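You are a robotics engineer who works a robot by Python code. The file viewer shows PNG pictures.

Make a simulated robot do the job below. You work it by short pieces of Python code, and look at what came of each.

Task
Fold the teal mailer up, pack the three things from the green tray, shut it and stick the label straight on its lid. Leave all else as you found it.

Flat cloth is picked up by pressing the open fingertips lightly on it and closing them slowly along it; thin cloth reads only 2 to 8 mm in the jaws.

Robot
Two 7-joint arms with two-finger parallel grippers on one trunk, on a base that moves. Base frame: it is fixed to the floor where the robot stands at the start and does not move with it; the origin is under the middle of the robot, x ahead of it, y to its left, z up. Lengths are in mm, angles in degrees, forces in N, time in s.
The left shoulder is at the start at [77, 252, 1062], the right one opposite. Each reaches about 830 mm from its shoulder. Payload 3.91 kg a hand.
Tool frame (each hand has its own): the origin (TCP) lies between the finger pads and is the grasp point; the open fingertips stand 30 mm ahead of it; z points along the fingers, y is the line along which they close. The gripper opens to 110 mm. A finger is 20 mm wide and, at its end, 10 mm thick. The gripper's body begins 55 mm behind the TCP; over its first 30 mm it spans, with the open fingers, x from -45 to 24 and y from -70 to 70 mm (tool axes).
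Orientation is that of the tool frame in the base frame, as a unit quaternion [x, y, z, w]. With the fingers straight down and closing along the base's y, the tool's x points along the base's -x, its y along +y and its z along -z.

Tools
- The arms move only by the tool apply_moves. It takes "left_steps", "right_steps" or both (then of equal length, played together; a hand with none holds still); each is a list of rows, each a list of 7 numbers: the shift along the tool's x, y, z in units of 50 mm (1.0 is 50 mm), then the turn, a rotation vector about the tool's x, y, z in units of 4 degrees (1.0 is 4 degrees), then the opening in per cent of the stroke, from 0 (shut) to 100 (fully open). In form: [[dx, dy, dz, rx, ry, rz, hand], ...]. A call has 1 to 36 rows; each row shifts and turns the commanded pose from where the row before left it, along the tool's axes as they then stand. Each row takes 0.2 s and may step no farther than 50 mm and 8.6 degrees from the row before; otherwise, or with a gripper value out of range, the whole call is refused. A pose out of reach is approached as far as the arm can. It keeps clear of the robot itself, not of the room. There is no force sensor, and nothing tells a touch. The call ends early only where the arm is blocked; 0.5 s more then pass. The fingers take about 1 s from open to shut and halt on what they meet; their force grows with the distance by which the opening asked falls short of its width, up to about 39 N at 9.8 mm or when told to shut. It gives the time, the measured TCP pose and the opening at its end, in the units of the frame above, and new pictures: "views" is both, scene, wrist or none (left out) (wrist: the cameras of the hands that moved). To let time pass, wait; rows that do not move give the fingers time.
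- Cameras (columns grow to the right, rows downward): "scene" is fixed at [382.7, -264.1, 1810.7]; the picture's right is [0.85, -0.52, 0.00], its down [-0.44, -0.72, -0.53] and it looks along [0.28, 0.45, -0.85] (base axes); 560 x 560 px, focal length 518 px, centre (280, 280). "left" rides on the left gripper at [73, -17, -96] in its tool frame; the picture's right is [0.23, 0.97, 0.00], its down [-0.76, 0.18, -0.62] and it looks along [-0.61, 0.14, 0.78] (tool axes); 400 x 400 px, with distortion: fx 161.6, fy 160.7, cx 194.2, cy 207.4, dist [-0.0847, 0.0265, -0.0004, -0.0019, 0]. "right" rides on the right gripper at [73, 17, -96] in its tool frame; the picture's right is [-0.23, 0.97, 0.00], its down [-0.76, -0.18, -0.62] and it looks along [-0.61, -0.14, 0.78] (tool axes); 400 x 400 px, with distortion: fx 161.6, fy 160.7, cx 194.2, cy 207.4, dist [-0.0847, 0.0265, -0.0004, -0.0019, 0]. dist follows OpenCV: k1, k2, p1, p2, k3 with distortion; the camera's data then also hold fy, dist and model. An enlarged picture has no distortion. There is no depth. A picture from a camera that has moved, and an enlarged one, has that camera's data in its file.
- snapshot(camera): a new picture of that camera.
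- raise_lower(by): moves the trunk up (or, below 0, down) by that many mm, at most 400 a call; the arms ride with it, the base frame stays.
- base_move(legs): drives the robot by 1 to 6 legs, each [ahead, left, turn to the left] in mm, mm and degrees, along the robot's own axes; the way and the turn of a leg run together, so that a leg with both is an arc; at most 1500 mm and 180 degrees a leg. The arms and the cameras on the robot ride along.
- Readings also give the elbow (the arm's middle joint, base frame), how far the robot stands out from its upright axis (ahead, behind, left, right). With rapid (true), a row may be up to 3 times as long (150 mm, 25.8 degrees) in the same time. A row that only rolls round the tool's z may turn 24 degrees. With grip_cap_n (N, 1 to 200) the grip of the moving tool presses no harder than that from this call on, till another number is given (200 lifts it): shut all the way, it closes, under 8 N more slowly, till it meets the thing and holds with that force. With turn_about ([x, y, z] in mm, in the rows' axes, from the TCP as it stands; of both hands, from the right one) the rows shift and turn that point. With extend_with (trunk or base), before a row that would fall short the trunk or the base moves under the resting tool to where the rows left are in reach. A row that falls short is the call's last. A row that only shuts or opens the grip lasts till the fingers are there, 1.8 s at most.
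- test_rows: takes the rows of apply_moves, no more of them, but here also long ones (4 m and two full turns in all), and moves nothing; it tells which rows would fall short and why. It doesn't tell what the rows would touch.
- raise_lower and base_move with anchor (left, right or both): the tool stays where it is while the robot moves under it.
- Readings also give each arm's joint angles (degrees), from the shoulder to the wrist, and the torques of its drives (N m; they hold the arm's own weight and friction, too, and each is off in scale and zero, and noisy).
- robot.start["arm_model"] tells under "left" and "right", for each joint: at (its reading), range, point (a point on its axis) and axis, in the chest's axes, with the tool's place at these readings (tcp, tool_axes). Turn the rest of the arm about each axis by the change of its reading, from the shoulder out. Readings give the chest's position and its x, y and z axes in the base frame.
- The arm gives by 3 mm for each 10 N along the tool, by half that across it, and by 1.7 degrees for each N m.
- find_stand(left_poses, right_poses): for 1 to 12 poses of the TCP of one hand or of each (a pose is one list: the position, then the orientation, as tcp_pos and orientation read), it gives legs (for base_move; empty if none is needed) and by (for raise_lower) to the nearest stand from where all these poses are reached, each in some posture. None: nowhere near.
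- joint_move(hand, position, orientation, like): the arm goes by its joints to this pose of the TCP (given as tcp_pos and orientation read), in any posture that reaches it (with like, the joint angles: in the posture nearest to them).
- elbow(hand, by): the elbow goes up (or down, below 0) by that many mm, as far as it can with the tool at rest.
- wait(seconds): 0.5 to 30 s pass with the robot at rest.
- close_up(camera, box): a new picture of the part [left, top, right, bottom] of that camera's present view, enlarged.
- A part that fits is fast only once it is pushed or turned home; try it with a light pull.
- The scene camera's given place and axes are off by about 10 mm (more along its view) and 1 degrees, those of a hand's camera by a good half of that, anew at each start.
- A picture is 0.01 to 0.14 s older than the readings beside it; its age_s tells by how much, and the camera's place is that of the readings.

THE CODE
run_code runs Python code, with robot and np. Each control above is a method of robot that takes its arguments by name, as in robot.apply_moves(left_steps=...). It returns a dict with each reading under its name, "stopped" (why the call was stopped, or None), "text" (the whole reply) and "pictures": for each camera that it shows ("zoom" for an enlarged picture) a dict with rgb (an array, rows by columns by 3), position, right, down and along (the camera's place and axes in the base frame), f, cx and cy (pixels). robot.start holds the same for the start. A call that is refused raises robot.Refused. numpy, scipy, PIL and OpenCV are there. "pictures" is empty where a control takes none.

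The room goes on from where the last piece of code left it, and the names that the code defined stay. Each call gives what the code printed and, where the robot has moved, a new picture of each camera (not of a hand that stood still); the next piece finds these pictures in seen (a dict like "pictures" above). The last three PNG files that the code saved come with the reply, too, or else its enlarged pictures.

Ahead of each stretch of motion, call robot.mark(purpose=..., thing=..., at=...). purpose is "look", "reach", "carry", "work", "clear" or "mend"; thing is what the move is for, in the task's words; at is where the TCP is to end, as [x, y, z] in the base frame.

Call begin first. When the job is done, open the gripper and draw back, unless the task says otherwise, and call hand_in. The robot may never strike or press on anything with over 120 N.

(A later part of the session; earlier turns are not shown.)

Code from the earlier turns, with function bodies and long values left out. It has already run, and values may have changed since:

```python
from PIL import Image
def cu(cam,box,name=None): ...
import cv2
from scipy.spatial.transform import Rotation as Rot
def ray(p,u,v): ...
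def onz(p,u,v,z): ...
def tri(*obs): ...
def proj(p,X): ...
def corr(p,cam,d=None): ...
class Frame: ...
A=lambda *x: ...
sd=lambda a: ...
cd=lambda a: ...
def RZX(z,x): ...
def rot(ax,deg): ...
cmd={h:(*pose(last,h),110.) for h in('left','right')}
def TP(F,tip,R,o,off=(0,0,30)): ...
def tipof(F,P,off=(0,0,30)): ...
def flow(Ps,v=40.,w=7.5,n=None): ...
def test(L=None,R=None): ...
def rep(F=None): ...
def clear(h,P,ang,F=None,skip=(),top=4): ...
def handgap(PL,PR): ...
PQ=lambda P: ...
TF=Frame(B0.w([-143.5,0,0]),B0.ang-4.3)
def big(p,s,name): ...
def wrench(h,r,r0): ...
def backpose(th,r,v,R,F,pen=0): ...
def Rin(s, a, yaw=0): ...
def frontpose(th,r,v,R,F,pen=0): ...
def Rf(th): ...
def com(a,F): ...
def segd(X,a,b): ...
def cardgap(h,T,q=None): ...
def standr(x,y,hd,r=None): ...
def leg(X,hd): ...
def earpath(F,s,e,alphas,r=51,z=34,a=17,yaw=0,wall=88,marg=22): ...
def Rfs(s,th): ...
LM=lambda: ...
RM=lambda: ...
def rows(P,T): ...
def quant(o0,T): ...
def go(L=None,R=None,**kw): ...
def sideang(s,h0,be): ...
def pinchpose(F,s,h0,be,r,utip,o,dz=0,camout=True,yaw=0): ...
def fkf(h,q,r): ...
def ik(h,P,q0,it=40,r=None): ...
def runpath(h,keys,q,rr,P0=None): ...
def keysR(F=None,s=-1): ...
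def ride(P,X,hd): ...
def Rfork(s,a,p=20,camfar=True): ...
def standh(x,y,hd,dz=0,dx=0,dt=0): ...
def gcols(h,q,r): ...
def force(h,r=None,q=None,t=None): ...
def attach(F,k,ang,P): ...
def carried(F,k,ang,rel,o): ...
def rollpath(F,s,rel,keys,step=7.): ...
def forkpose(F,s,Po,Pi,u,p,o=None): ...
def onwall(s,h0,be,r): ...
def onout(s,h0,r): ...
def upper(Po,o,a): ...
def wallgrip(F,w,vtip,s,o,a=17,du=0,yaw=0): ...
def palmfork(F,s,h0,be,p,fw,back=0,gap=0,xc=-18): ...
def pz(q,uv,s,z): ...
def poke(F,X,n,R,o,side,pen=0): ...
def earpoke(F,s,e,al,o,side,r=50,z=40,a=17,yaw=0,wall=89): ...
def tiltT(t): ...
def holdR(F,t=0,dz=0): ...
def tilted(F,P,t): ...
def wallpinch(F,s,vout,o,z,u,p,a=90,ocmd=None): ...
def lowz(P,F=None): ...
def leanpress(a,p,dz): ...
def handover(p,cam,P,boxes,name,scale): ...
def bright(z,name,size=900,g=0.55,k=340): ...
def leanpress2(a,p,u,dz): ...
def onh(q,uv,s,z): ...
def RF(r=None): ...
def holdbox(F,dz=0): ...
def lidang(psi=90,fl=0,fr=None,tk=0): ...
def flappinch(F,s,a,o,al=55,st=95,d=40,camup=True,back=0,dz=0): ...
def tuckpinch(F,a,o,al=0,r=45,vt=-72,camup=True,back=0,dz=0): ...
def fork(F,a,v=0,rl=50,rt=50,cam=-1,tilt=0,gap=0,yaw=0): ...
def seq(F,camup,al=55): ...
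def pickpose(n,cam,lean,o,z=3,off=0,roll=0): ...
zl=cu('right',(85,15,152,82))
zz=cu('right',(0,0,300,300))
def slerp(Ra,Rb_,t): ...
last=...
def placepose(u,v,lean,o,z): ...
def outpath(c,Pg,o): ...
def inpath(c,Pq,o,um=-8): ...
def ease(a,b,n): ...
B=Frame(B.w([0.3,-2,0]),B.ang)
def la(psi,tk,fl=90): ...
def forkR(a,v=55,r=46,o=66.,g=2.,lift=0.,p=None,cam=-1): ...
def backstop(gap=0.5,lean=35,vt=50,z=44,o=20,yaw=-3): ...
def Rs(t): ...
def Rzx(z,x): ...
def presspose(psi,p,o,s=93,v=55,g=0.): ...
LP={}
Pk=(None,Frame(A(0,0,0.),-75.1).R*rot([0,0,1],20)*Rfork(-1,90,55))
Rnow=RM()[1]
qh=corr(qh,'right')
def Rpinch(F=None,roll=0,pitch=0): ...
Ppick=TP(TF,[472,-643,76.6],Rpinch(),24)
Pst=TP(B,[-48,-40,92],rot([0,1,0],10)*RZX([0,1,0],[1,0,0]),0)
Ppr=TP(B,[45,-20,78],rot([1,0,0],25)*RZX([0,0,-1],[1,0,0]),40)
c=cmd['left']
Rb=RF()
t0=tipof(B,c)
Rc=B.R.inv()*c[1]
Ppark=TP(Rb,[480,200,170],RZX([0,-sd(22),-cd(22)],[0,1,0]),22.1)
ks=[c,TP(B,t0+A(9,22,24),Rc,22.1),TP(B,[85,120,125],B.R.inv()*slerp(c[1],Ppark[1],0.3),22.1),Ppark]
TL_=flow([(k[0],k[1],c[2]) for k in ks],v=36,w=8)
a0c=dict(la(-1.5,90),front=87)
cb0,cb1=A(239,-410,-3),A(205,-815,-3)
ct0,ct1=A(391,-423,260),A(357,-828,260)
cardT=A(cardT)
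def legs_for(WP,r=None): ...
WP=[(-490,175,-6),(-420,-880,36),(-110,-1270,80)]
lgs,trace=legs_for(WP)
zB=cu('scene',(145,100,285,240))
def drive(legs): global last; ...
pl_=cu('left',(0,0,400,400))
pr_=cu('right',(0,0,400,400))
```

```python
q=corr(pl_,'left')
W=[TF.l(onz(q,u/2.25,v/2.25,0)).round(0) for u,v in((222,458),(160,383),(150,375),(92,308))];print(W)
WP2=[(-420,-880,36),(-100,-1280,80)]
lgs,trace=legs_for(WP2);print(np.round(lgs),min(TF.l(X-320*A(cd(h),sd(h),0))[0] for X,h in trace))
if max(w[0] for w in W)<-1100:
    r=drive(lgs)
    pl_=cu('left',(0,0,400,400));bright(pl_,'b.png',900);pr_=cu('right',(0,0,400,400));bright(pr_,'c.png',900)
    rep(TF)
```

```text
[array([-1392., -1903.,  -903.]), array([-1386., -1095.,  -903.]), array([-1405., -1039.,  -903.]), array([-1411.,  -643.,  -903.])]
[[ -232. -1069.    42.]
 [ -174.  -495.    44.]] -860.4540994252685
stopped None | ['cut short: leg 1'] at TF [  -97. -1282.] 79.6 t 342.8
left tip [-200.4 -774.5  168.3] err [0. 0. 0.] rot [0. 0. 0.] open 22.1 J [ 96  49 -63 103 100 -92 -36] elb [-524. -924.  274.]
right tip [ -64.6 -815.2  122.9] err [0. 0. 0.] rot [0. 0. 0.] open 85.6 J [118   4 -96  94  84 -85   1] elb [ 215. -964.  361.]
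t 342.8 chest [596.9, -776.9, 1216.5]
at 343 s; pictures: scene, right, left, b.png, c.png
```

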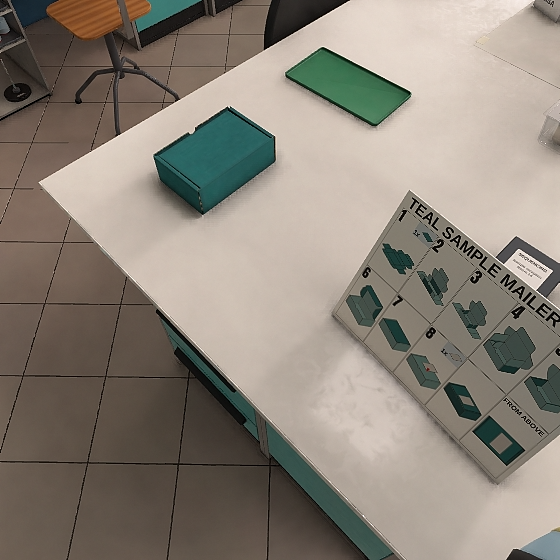

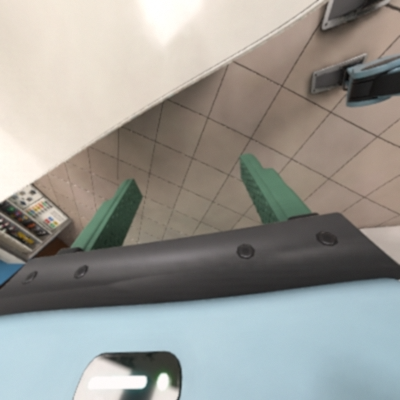

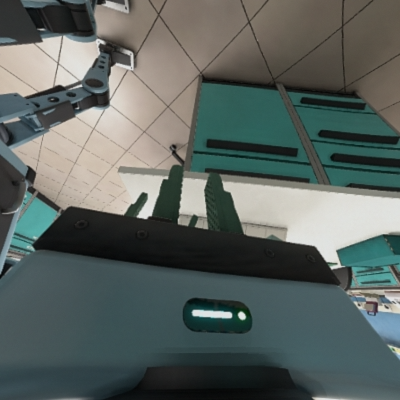

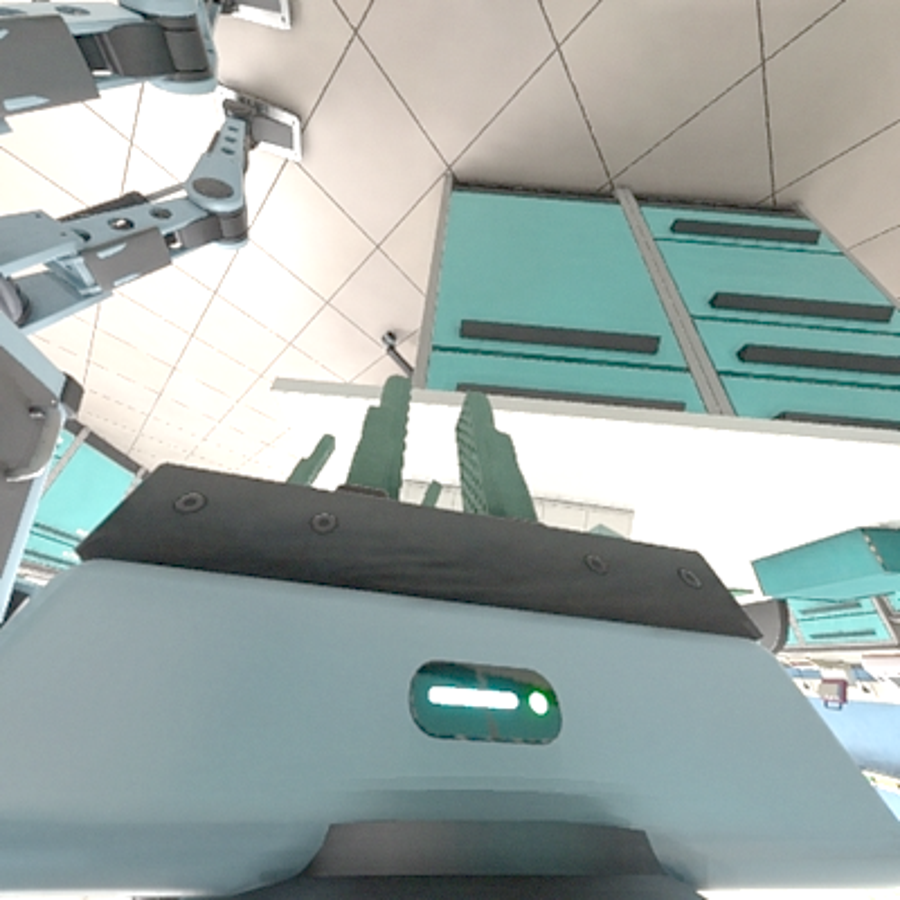

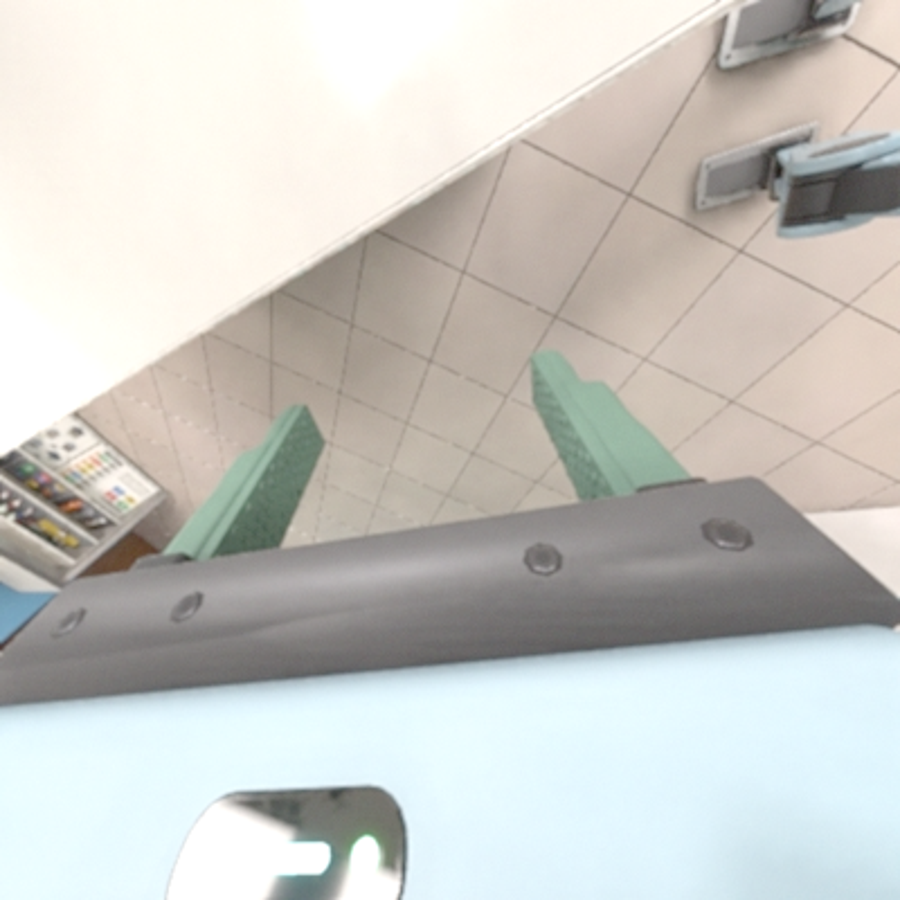

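```python
q=corr(pl_,'left');print('caster',TF.l(onz(q,390/2.25,338/2.25,30)).round(0),'table corner',TF.l(onz(q,277/2.25,390/2.25,900)).round(0))
qz_=corr(zz,'right')
for uv in((243,66),(330,58)):
    o,d=ray(qz_,uv[0]/2.5,uv[1]/2.5);o=TF.l(o);d=TF.R.inv().apply(d);print('dark thing edge',[(o+d*(v-o[1])/d[1]).round(0).tolist() for v in(-1000,-1070,-1150)])
c=cmd['right']
def Rp_(pitch,roll=0,yaw=0): return rot([0,0,1],yaw)*Rpinch(pitch=pitch,roll=roll)
Ppre=TP(TF,[471.5,-706,76.6],Rp_(0),26)
ks=[c,TP(TF,[110,-865,140],Rp_(62,yaw=-8),70),TP(TF,[320,-895,140],Rp_(38,yaw=-8),48),TP(TF,[455,-845,110],Rp_(10,yaw=-3),32),TP(TF,[471.5,-760,82],Rp_(0),26),Ppre]
TR_=flow(ks,v=42,w=7.5);qq=A(last['right_joint angles']);cg=cardgap('right',TR_)
for P,g in zip(TR_,cg):
    qq,e,pts=ik('right',P,qq,20);print(tipof(TF,P).round(0),g,qq.round(0),round(e),'elb',TF.l(pts[3]).round(0),'wr',TF.l(pts[5]).round(0))
print(test(R=TR_+[Ppick]))
```

```text
caster [  648. -1010.  -873.] table corner [  -0. -971.   -3.]
dark thing edge [[1072.0, -1000.0, -1.0], [1143.0, -1070.0, -29.0], [1224.0, -1150.0, -61.0]]
dark thing edge [[877.0, -1000.0, -1.0], [936.0, -1070.0, -29.0], [1003.0, -1150.0, -61.0]]
[ -39. -824.  127.] 150 [119.  10. -96. 100.  83. -84.   2.] 0 elb [ 243. -972.  366.] wr [ -52. -886.  338.]
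[ -11. -833.  131.] 146 [120.  15. -97. 107.  81. -84.   3.] 0 elb [ 273. -982.  371.] wr [ -24. -903.  339.]
[  20. -843.  134.] 149 [121.  21. -98. 114.  78. -83.   4.] 0 elb [ 303. -996.  374.] wr [   6. -921.  339.]
[  52. -852.  137.] 156 [121.  27. -98. 120.  76. -83.   4.] 0 elb [  335. -1015.   376.] wr [  38. -939.  339.]
[  86. -860.  139.] 164 [122.  34. -99. 126.  72. -82.   2.] 0 elb [  367. -1038.   375.] wr [  72. -956.  337.]
[ 122. -867.  140.] 141 [ 123.   41. -101.  131.   68.  -81.    0.] 0 elb [  399. -1067.   372.] wr [ 107. -974.  332.]
[ 160. -874.  141.] 111 [ 123.   49. -103.  136.   62.  -79.   -2.] 0 elb [  429. -1103.   364.] wr [ 143. -994.  324.]
[ 200. -880.  141.] 82 [ 123.   58. -105.  140.   55.  -77.   -5.] 0 elb [  457. -1147.   352.] wr [  181. -1014.   315.]
[ 240. -885.  141.] 56 [ 122.   68. -107.  140.   49.  -73.  -10.] 23 elb [  478. -1198.   337.] wr [  226. -1022.   304.]
[ 279. -890.  141.] 45 [ 121.   77. -108.  140.   43.  -67.  -15.] 33 elb [  489. -1251.   322.] wr [  268. -1037.   291.]
[ 315. -895.  140.] 49 [ 120.   86. -110.  140.   37.  -59.  -20.] 28 elb [  492. -1298.   309.] wr [  302. -1056.   276.]
[ 353. -894.  138.] 64 [ 118.   93. -112.  140.   28.  -47.  -22.] 0 elb [  488. -1341.   298.] wr [  330. -1079.   255.]
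[ 394. -886.  131.] 90 [ 117.   97. -116.  133.   17.  -33.  -18.] 0 elb [  483. -1365.   292.] wr [  375. -1084.   225.]
[ 430. -872.  122.] 109 [ 120.   97. -123.  125.   -6.  -23.   -1.] 0 elb [  483. -1365.   288.] wr [  414. -1080.   192.]
[ 452. -853.  113.] 116 [ 120.   93. -129.  117.  -43.  -22.   36.] 0 elb [  487. -1343.   290.] wr [  439. -1067.   159.]
[ 459. -827.  103.] 112 [ 111.   86. -126.  109.  -62.  -28.   57.] 0 elb [  491. -1305.   293.] wr [  450. -1046.   131.]
[ 465. -795.   90.] 94 [ 105.   79. -123.  100.  -71.  -34.   68.] 0 elb [  490. -1263.   286.] wr [  461. -1015.   105.]
[ 471. -763.   82.] 86 [ 102.   72. -123.   91.  -77.  -40.   77.] 0 elb [  484. -1223.   277.] wr [ 470. -983.   84.]
[ 473. -734.   78.] 82 [ 101.   67. -122.   84.  -77.  -40.   80.] 0 elb [  476. -1195.   272.] wr [ 473. -954.   78.]
[ 472. -706.   77.] 58 [ 100.   62. -122.   79.  -76.  -39.   83.] 0 elb [  467. -1169.   267.] wr [ 471. -926.   77.]
every row is in reach
at 343 s; pictures: scene
```

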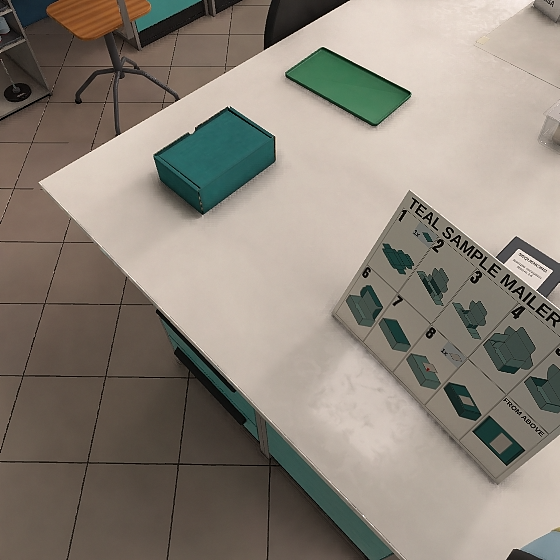

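```python
Pmid=TP(TF,[471.5,-742,84],Rp_(2),26)
ks=[c,TP(TF,[115,-860,140],Rp_(64,yaw=-8),66),TP(TF,[325,-892,142],Rp_(52,yaw=-8),44),TP(TF,[452,-850,115],Rp_(24,yaw=-3),30),Pmid]
TR_=flow(ks,v=42,w=7.5);qq=A(last['right_joint angles']);cg=cardgap('right',TR_)
qs_=[]
for P in TR_: qq,e,pts=ik('right',P,qq,20);qs_.append((round(qq[3]),round(e)))
t=test(R=TR_+[Ppick]);print(min(cg),qs_,t)
if 'every row' in t and min(cg)>35:
    robot.mark(purpose='reach',thing='label',at=[float(x) for x in Ppick[0]])
    r=go(R=TR_);rep(TF)
    pr_=cu('right',(0,0,400,400));bright(pr_,'b.png',900);z=cu('right',(100,60,300,260));bright(z,'c.png',900)
    ps=cu('scene',(400,200,560,360));big(ps,1.6,'a.png')
```

```text
39 [(100, 0), (106, 0), (112, 0), (117, 0), (123, 0), (127, 0), (131, 0), (134, 0), (136, 0), (136, 0), (135, 0), (135, 0), (132, 0), (127, 0), (121, 0), (117, 0), (112, 0), (105, 0), (97, 0), (88, 0)] every row is in reach
left tip [ 824.3 -543.8  168.2] err [ 0.3  0.7 -0.1] rot [0. 0. 0.] open 22.1 J [ 96  49 -63 102 100 -92 -36] elb [ 967. -867.  273.]
right tip [798.8 129.2  84.4] err [0.9 1.5 0.3] rot [0.1 0.4 0. ] open 25.3 J [  95   70 -112   88  -78  -34   77] elb [1274.  134.  267.]
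t 347.5 chest [597.2, -779.0, 1218.7]
left tip [-199.8 -774.8  168.2] err [ 0.7 -0.3 -0.1] rot [0. 0. 0.] open 22.1 J [ 96  49 -63 102 100 -92 -36] elb [-522. -921.  273.]
right tip [ 473.  -742.8   84.4] err [ 1.5 -0.8  0.3] rot [ 0.4 -0.1  0. ] open 25.3 J [  95   70 -112   88  -78  -34   77] elb [  482. -1218.   267.]
t 347.5 chest [597.2, -779.0, 1218.7]
at 348 s; pictures: scene, right, b.png, c.png, a.png
```

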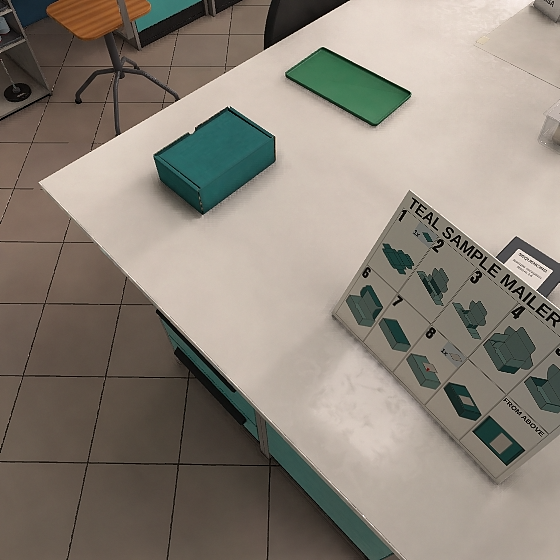

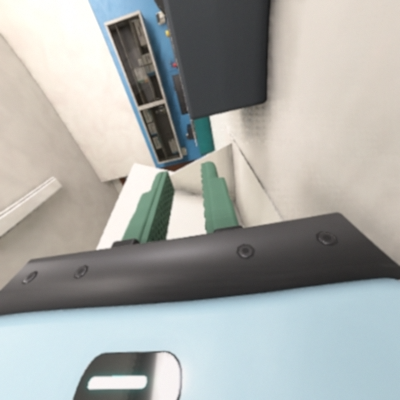

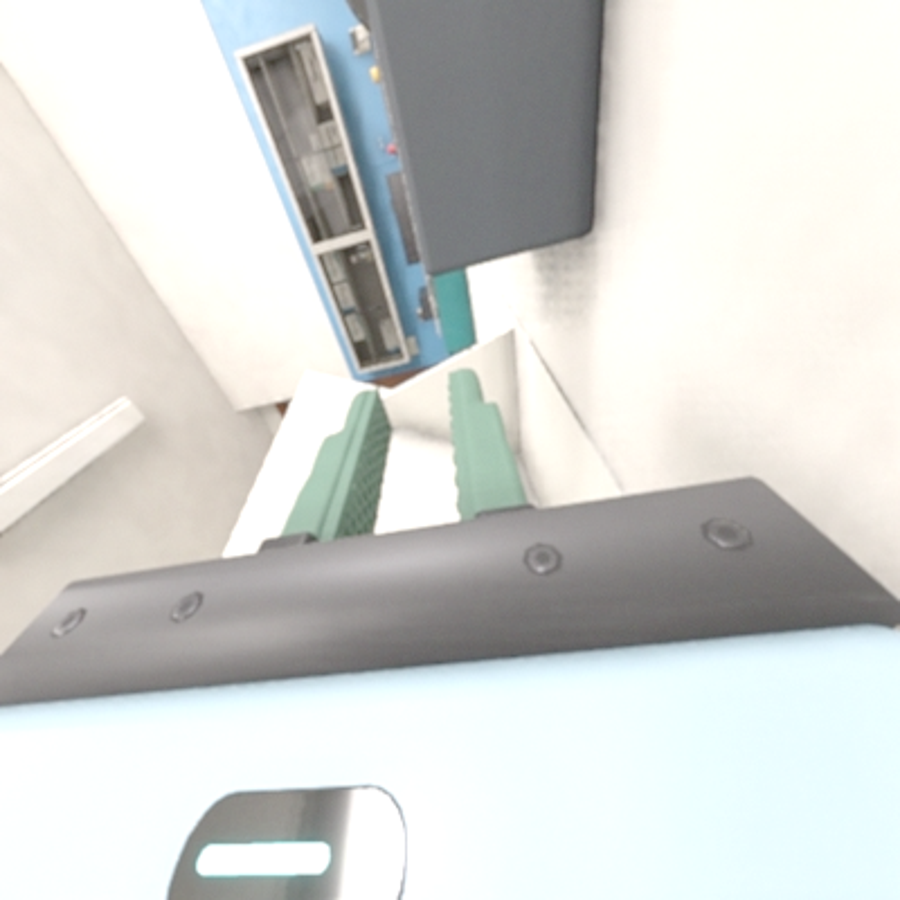

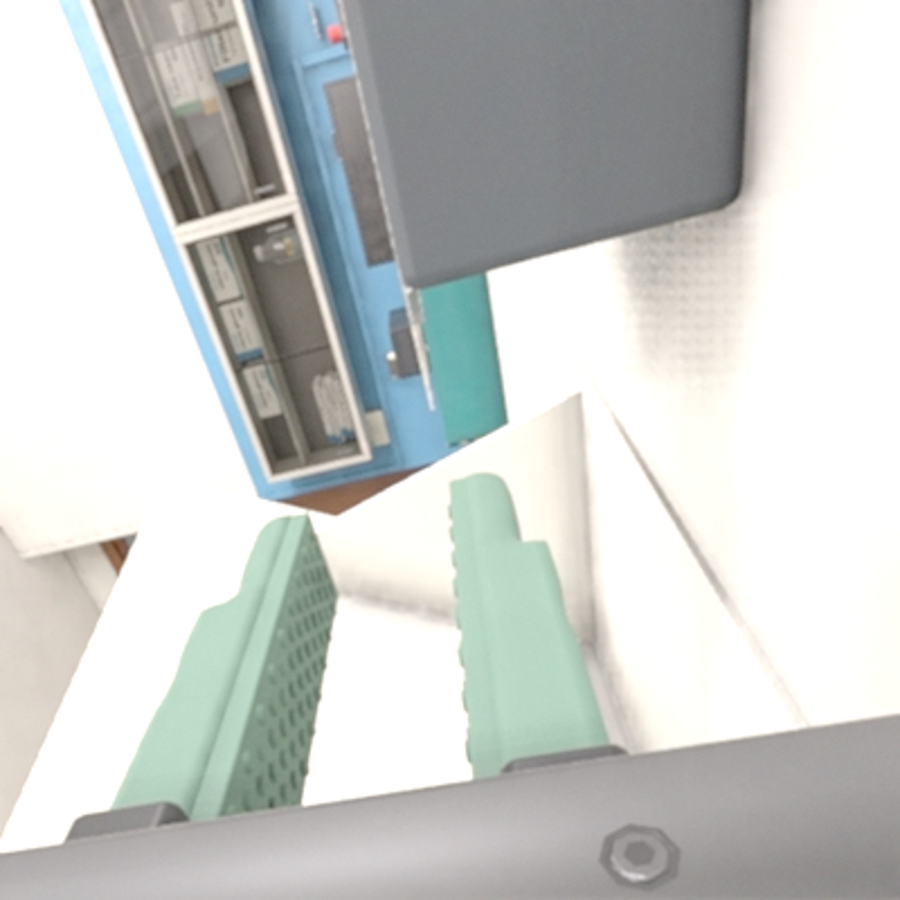

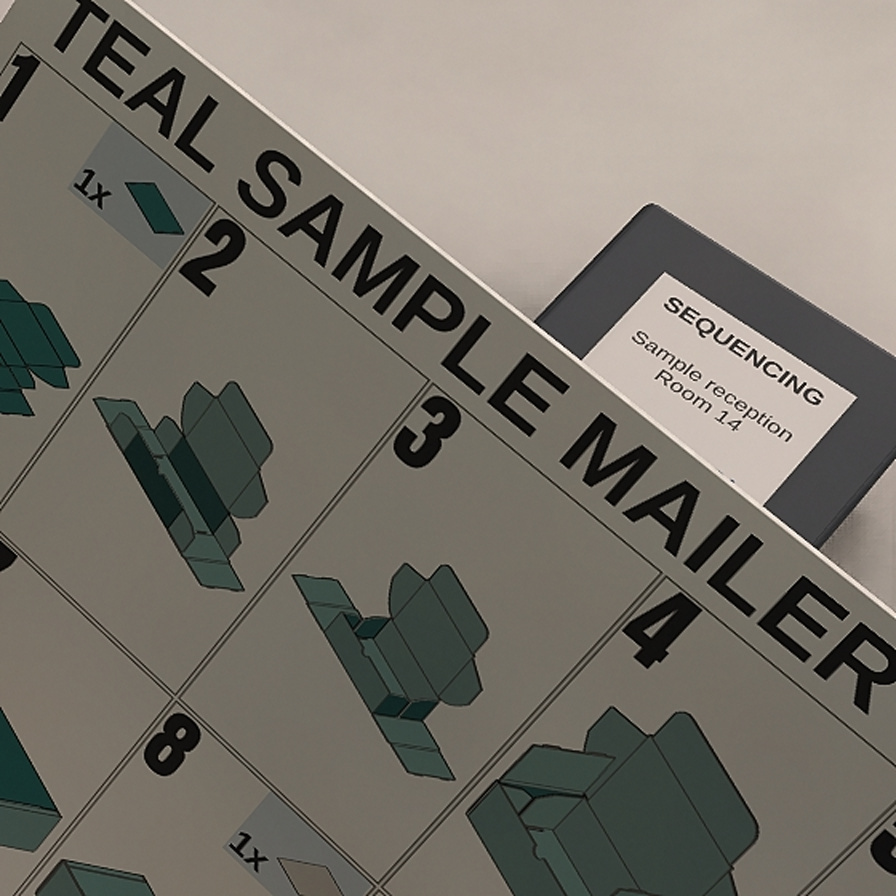

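```python
z=cu('right',(160,100,226,166));big(z,2.5,'a.png')
q=corr(z,'right');print(TF.l(q['position']))
im=np.ascontiguousarray(np.asarray(Image.open('a.png')))
for X,col in(([463.7,-663.5,76.6],(255,0,0)),([463.7,-588,76.6],(255,0,0)),([488,-677,76],(255,255,0)),([488,-663.5,76.6],(0,255,0)),([496,-683,76],(0,0,255))):
    uv=(proj(q,TF.w(X)[None])[0]+0.5)*2.5;cv2.circle(im,(int(uv[0]),int(uv[1])),5,col,1)
Image.fromarray(im).save('b.png')
```

```text
[ 530.57 -860.38   67.45]
Traceback (most recent call last):
  File "code217", line 5, in <module>
    uv=(proj(q,TF.w(X)[None])[0]+0.5)*2.5;cv2.circle(im,(int(uv[0]),int(uv[1])),5,col,1)
                                          ~~~~~~~~~~^^^^^^^^^^^^^^^^^^^^^^^^^^^^^^^^^^^^
cv2.error: OpenCV(4.12.0) :-1: error: (-5:Bad argument) in function 'circle'
> Overload resolution failed:
>  - img marked as output argument, but provided NumPy array marked as readonly
>  - Expected Ptr<cv::UMat> for argument 'img'
at 348 s; pictures: a.png
```

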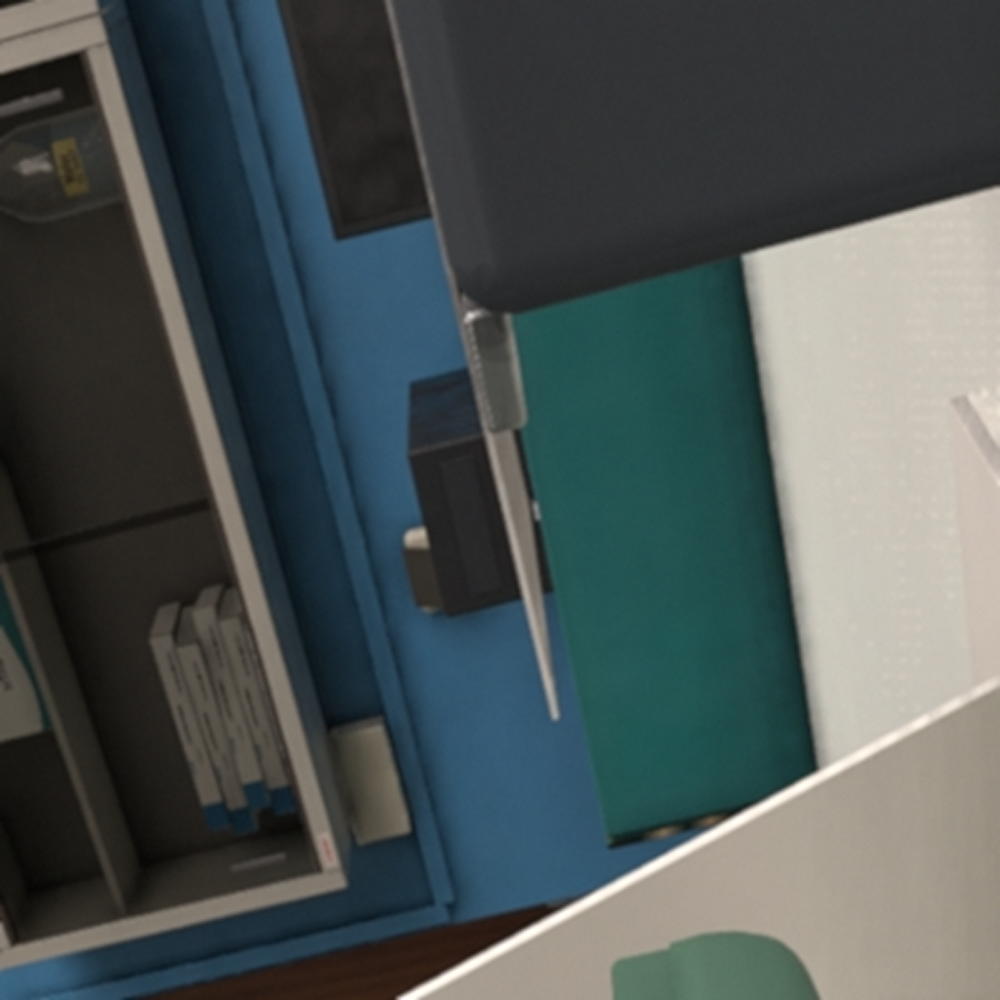

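```python
def atv(q,uv,v,s=2.5):
    o,d=ray(q,uv[0]/s,uv[1]/s);o=TF.l(o);d=TF.R.inv().apply(d);return (o+d*(v-o[1])/d[1]).round(1)
print('label near corner',atv(q,(555,720),-664))
print('label edge at bar',atv(q,(485,430),-664),' far edge there',atv(q,(517,430),-589))
print('bar near end, top/bottom front',atv(q,(490,430),-677),atv(q,(526,426),-677),' back',atv(q,(468,315),-677))
print('dispenser corner',atv(q,(470,300),-683),atv(q,(1000,188),-683))
qq_=corr(pr_,'right');print('dispenser foot',TF.l(onz(qq_,593/2.25,232/2.25,900)).round(1),TF.l(onz(qq_,604/2.25,0,900)).round(1))
print('strut foot',TF.l(onz(qq_,515/2.25,330/2.25,903)).round(1))
# the label's direction, from the scene's and the earlier hand camera's edges
print(TF.l(LP['label far-right'])-TF.l(LP['label far-left']))
```

```text
label near corner [ 468.5 -664.    71.5]
label edge at bar [ 491.4 -664.    72.1]  far edge there [ 475.6 -589.    70.6]
bar near end, top/bottom front [ 493.9 -677.    71.5] [ 493.6 -677.    68.9]  back [ 501.4 -677.    71.3]
dispenser corner [ 503.2 -683.    70.8] [ 501.6 -683.    34.8]
dispenser foot [ 503.4 -685.7   -3. ] [ 566.5 -684.1   -3. ]
strut foot [ 411.1 -516.5    0. ]
[  0.32 -74.87   0.66]
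at 348 s; pictures: none, as the robot has not moved
```

```python
Ppick=TP(TF,[477.3,-646.5,71.4],Rp_(0),26);c=cmd['right']
TR_=flow([c,TP(TF,[477,-695,72],Rp_(0),26),TP(TF,[477.3,-668,71.4],Rp_(0),26),Ppick],v=16)
print(len(TR_),cardgap('right',TR_),test(R=TR_))
robot.mark(purpose='reach',thing='label',at=[float(x) for x in Ppick[0]])
r=go(R=TR_);rep(TF)
z=cu('right',(130,100,260,230));bright(z,'a.png',1000);ps=cu('scene',(470,220,560,310));big(ps,1.6,'b.png')
```

```text
8 [83, 73, 63, 54, 48, 45, 38, 33] every row is in reach
left tip [ 824.2 -543.8  168. ] err [ 0.2  0.7 -0.3] rot [0. 0. 0.] open 22.1 J [ 97  49 -63 103 100 -92 -36] elb [ 971. -868.  275.]
right tip [705.2 133.1  72.1] err [ 2.7 -1.3  0.6] rot [0.1 0.2 0.2] open 25.3 J [  94   52 -113   62  -84  -35   92] elb [1177.   95.  238.]
t 349.6 chest [598.0, -777.0, 1217.0]
left tip [-199.8 -774.7  168. ] err [ 0.7 -0.2 -0.3] rot [0. 0. 0.] open 22.1 J [ 97  49 -63 103 100 -92 -36] elb [-523. -925.  275.]
right tip [ 475.9 -649.2   72.1] err [-1.3 -2.7  0.6] rot [ 0.2 -0.1  0.2] open 25.3 J [  94   52 -113   62  -84  -35   92] elb [  443. -1121.   238.]
t 349.6 chest [598.0, -777.0, 1217.0]
at 350 s; pictures: scene, right, a.png, b.png
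```

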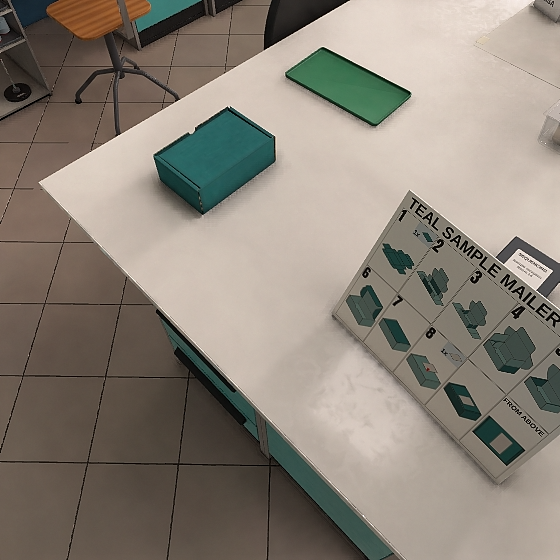

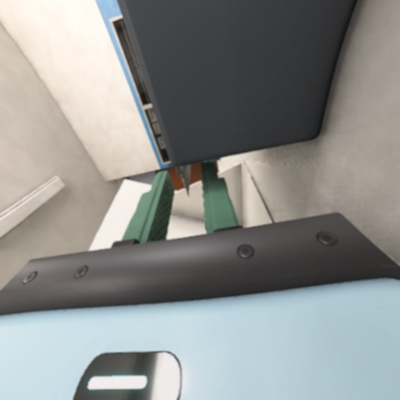

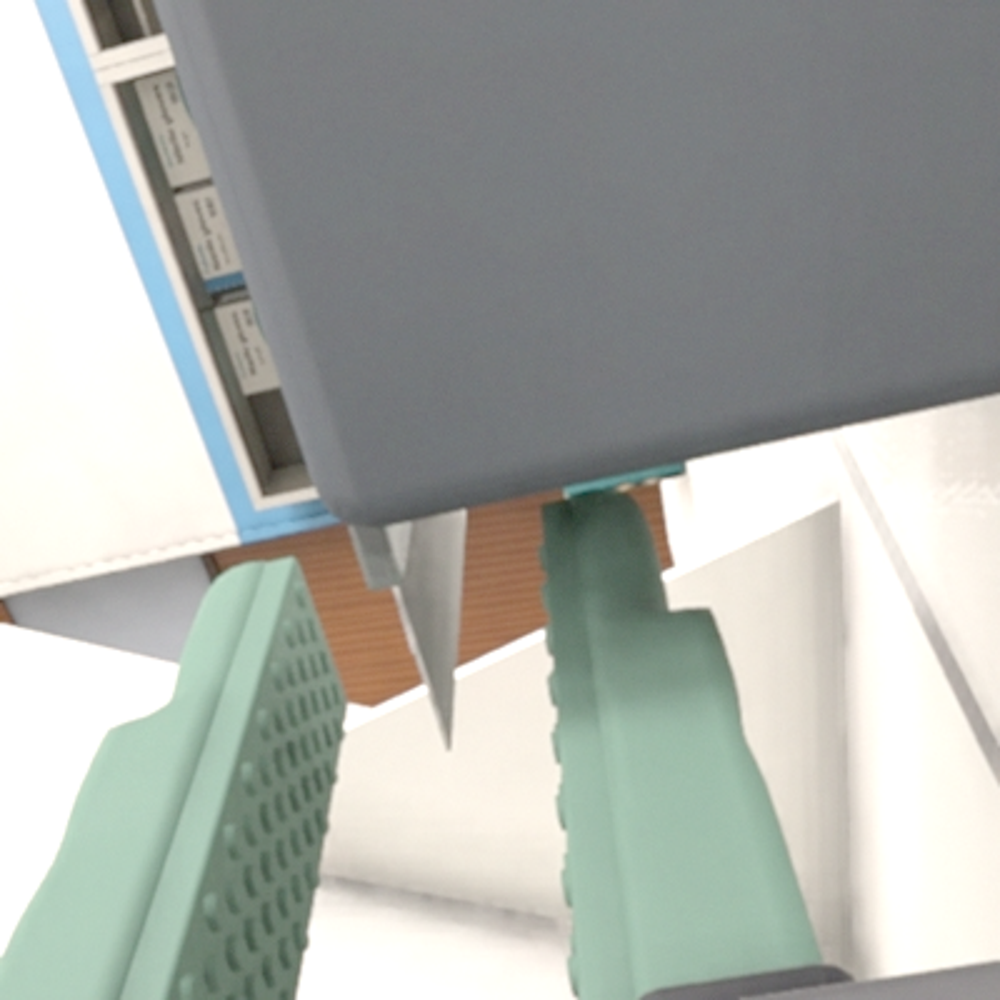

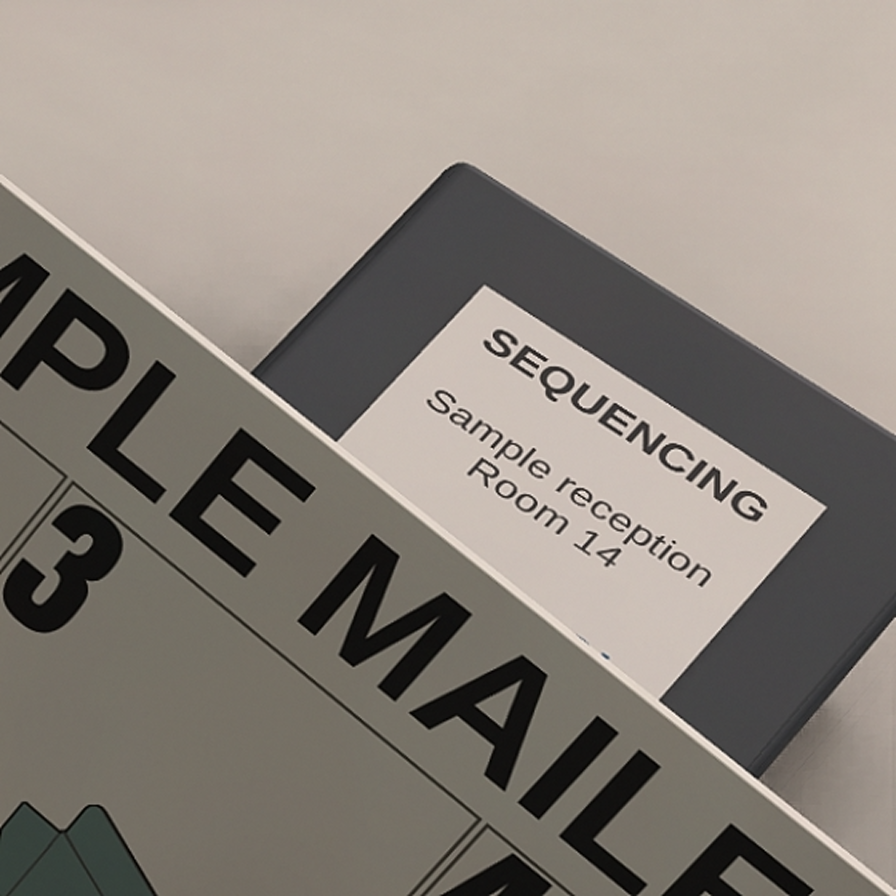

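```python
q2=corr(z,'right')
X,e=tri((q,555/2.5,720/2.5),(q2,449/2.5,750/2.5));print('corner',TF.l(X).round(1),e,'in tool',RM()[1].inv().apply(X-RM()[0]).round(1));Xc=X
X,e=tri((q,490/2.5,430/2.5),(q2,368/2.5,589/2.5));print('bar',TF.l(X).round(1),e,'in tool',RM()[1].inv().apply(X-RM()[0]).round(1))
o=last['right_opening']/2
for n,x in(('upper tip outer-x',(10,-o,30)),('upper tip inner-x',(-10,-o,30)),('lower tip',(10,o,30))): print(n,((proj(q2,(RM()[0]+RM()[1].apply(x))[None])[0]+.5)*2.5).round(0))
```

```text
corner [ 468.7 -664.7   71.4] [0.1, 0.1] in tool [-7.3  0.7 14.5]
bar [ 493.9 -676.9   71.5] [0.0, 0.0] in tool [17.9  0.5  2.2]
upper tip outer-x [292. 560.]
upper tip inner-x [348. 715.]
lower tip [525. 510.]
at 350 s; pictures: none, as the robot has not moved
```

```python
Pp=TP(TF,[478,-645.5,70.8],Rp_(0),0)
r=go(R=[(Pp[0],Pp[1],12.),Pp,Pp,Pp]);rep(TF)
z=cu('right',(130,100,260,230));bright(z,'a.png',800);print(force('right'))
LABrel=RM()[1].inv().apply(Xc-RM()[0]);print(LABrel);Rgrip=RM()[1]
if 0.0<=last['right_opening']<3:
    robot.mark(purpose='carry',thing='label',at=[float(x) for x in Pp[0]+A(0,0,60)])
    r=go(R=[(Pp[0]+A(0,0,h_),Pp[1],0.) for h_ in(3,7,11,15)]);print(force('right'))
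    z=cu('right',(0,0,400,400));bright(z,'b.png',900);ps=cu('scene',(470,220,560,310));big(ps,1.6,'c.png')
```

```text
left tip [ 824.5 -544.2  167.9] err [ 0.5  0.3 -0.4] rot [0. 0. 0.] open 22.1 J [ 96  49 -63 103 100 -92 -36] elb [ 971. -868.  275.]
right tip [703.3 134.7  72.3] err [ 1.8 -0.3  1.2] rot [0.2 0.6 0.2] open 0.1 J [  94   52 -113   62  -84  -35   93] elb [1179.   91.  241.]
t 350.5 chest [597.8, -777.4, 1217.0]
left tip [-200.2 -775.   167.9] err [ 0.3 -0.5 -0.4] rot [0. 0. 0.] open 22.1 J [ 96  49 -63 103 100 -92 -36] elb [-523. -925.  275.]
right tip [ 477.6 -647.3   72.3] err [-0.3 -1.8  1.2] rot [ 0.6 -0.1  0.2] open 0.1 J [  94   52 -113   62  -84  -35   93] elb [  438. -1123.   241.]
t 350.5 chest [597.8, -777.4, 1217.0]
(array([ 3. , -3.1,  3.2]), array([-1.52,  0.81, -0.94, -1.51, -0.1 ,  0.28,  0.06]))
[-8.95  0.71 12.67]
left tip [ 824.2 -544.1  168. ] err [ 0.2  0.4 -0.3] rot [0. 0. 0.] open 22.1 J [ 97  49 -63 103 100 -92 -36] elb [ 971. -868.  275.]
right tip [703.5 134.4  85.2] err [ 1.9 -0.7 -0.7] rot [-0.1  0.3  0.2] open 0.1 J [  95   53 -113   64  -84  -33   92] elb [1185.   96.  247.]
t 351.7 chest [597.8, -777.1, 1217.0]
(array([ 0.1, -1.5,  0. ]), array([ 0.08,  0.89, -0.23, -0.99, -0.37, -0.27, -0.03]))
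at 352 s; pictures: scene, right, a.png, b.png, c.png
```

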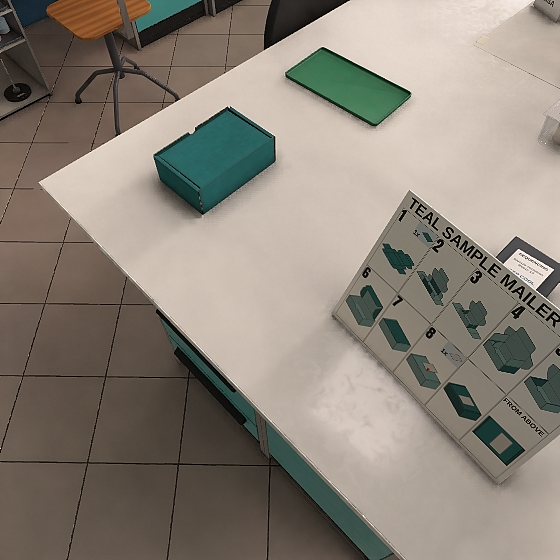

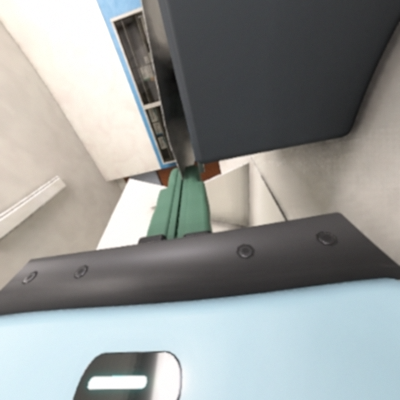

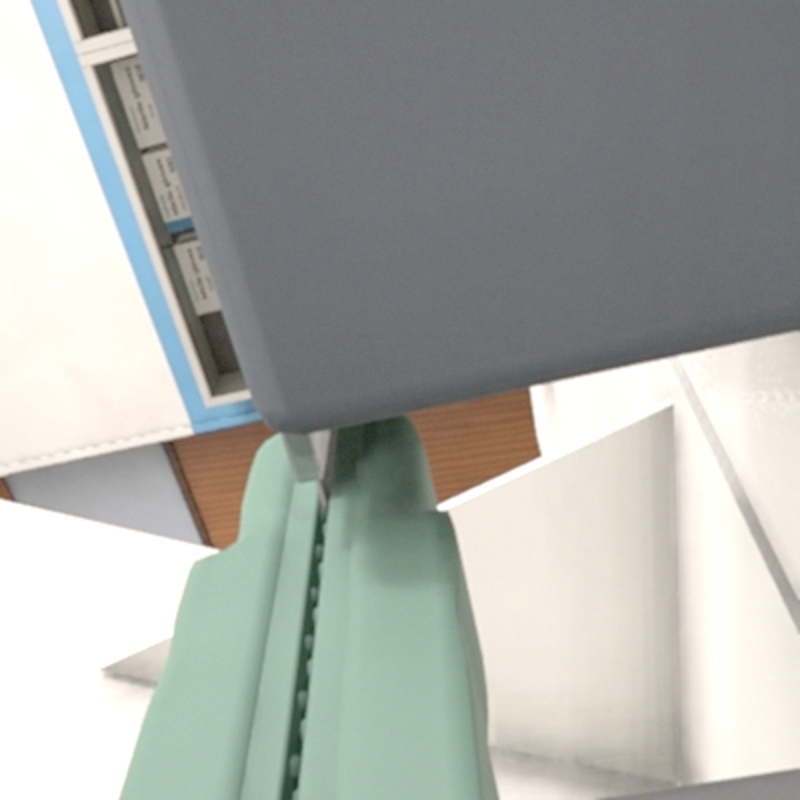

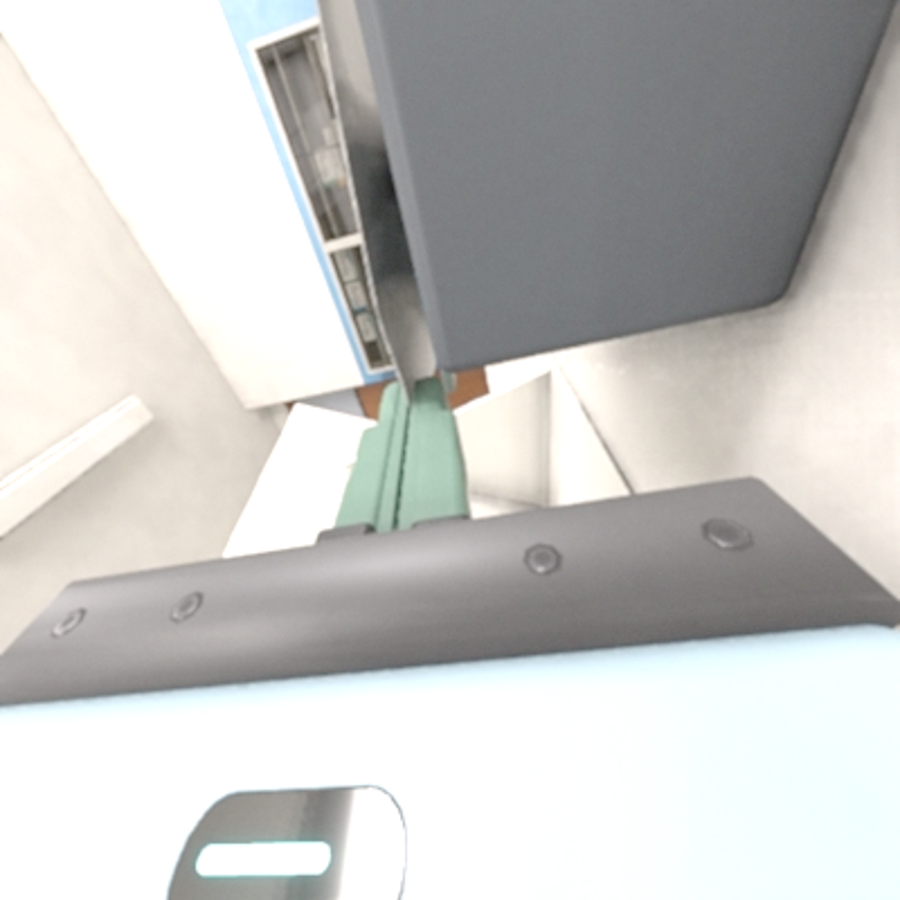

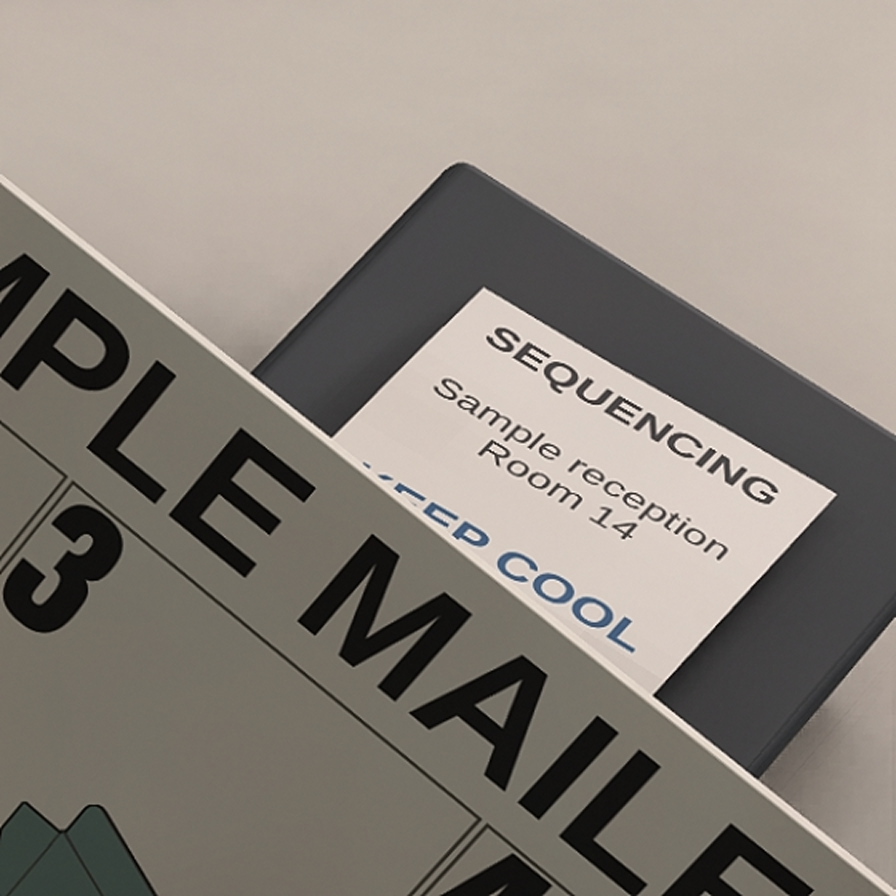

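```python
r=go(R=[(Pp[0]+TF.R.apply([0,0,h_]),Pp[1],0.) for h_ in(20,28,38,48,56,62)]);print(force('right'))
pr_=cu('right',(0,0,400,400));bright(pr_,'b.png',900);ps=cu('scene',(470,210,560,300));big(ps,1.6,'a.png')
```

```text
left tip [ 824.2 -543.8  168. ] err [ 0.2  0.7 -0.3] rot [0. 0. 0.] open 22.1 J [ 96  49 -63 102 100 -92 -36] elb [ 969. -866.  274.]
right tip [703.8 134.3 132.3] err [ 2.3 -0.8 -0.6] rot [0.  0.2 0.1] open 0.1 J [ 101   57 -112   70  -80  -28   87] elb [1198.  104.  272.]
t 353.6 chest [598.1, -776.5, 1216.5]
(array([ 2.7, -1.5,  0.8]), array([-0.15, -0.01, -0.17, -0.95, -0.43, -0.33,  0.  ]))
at 354 s; pictures: scene, right, b.png, a.png
```

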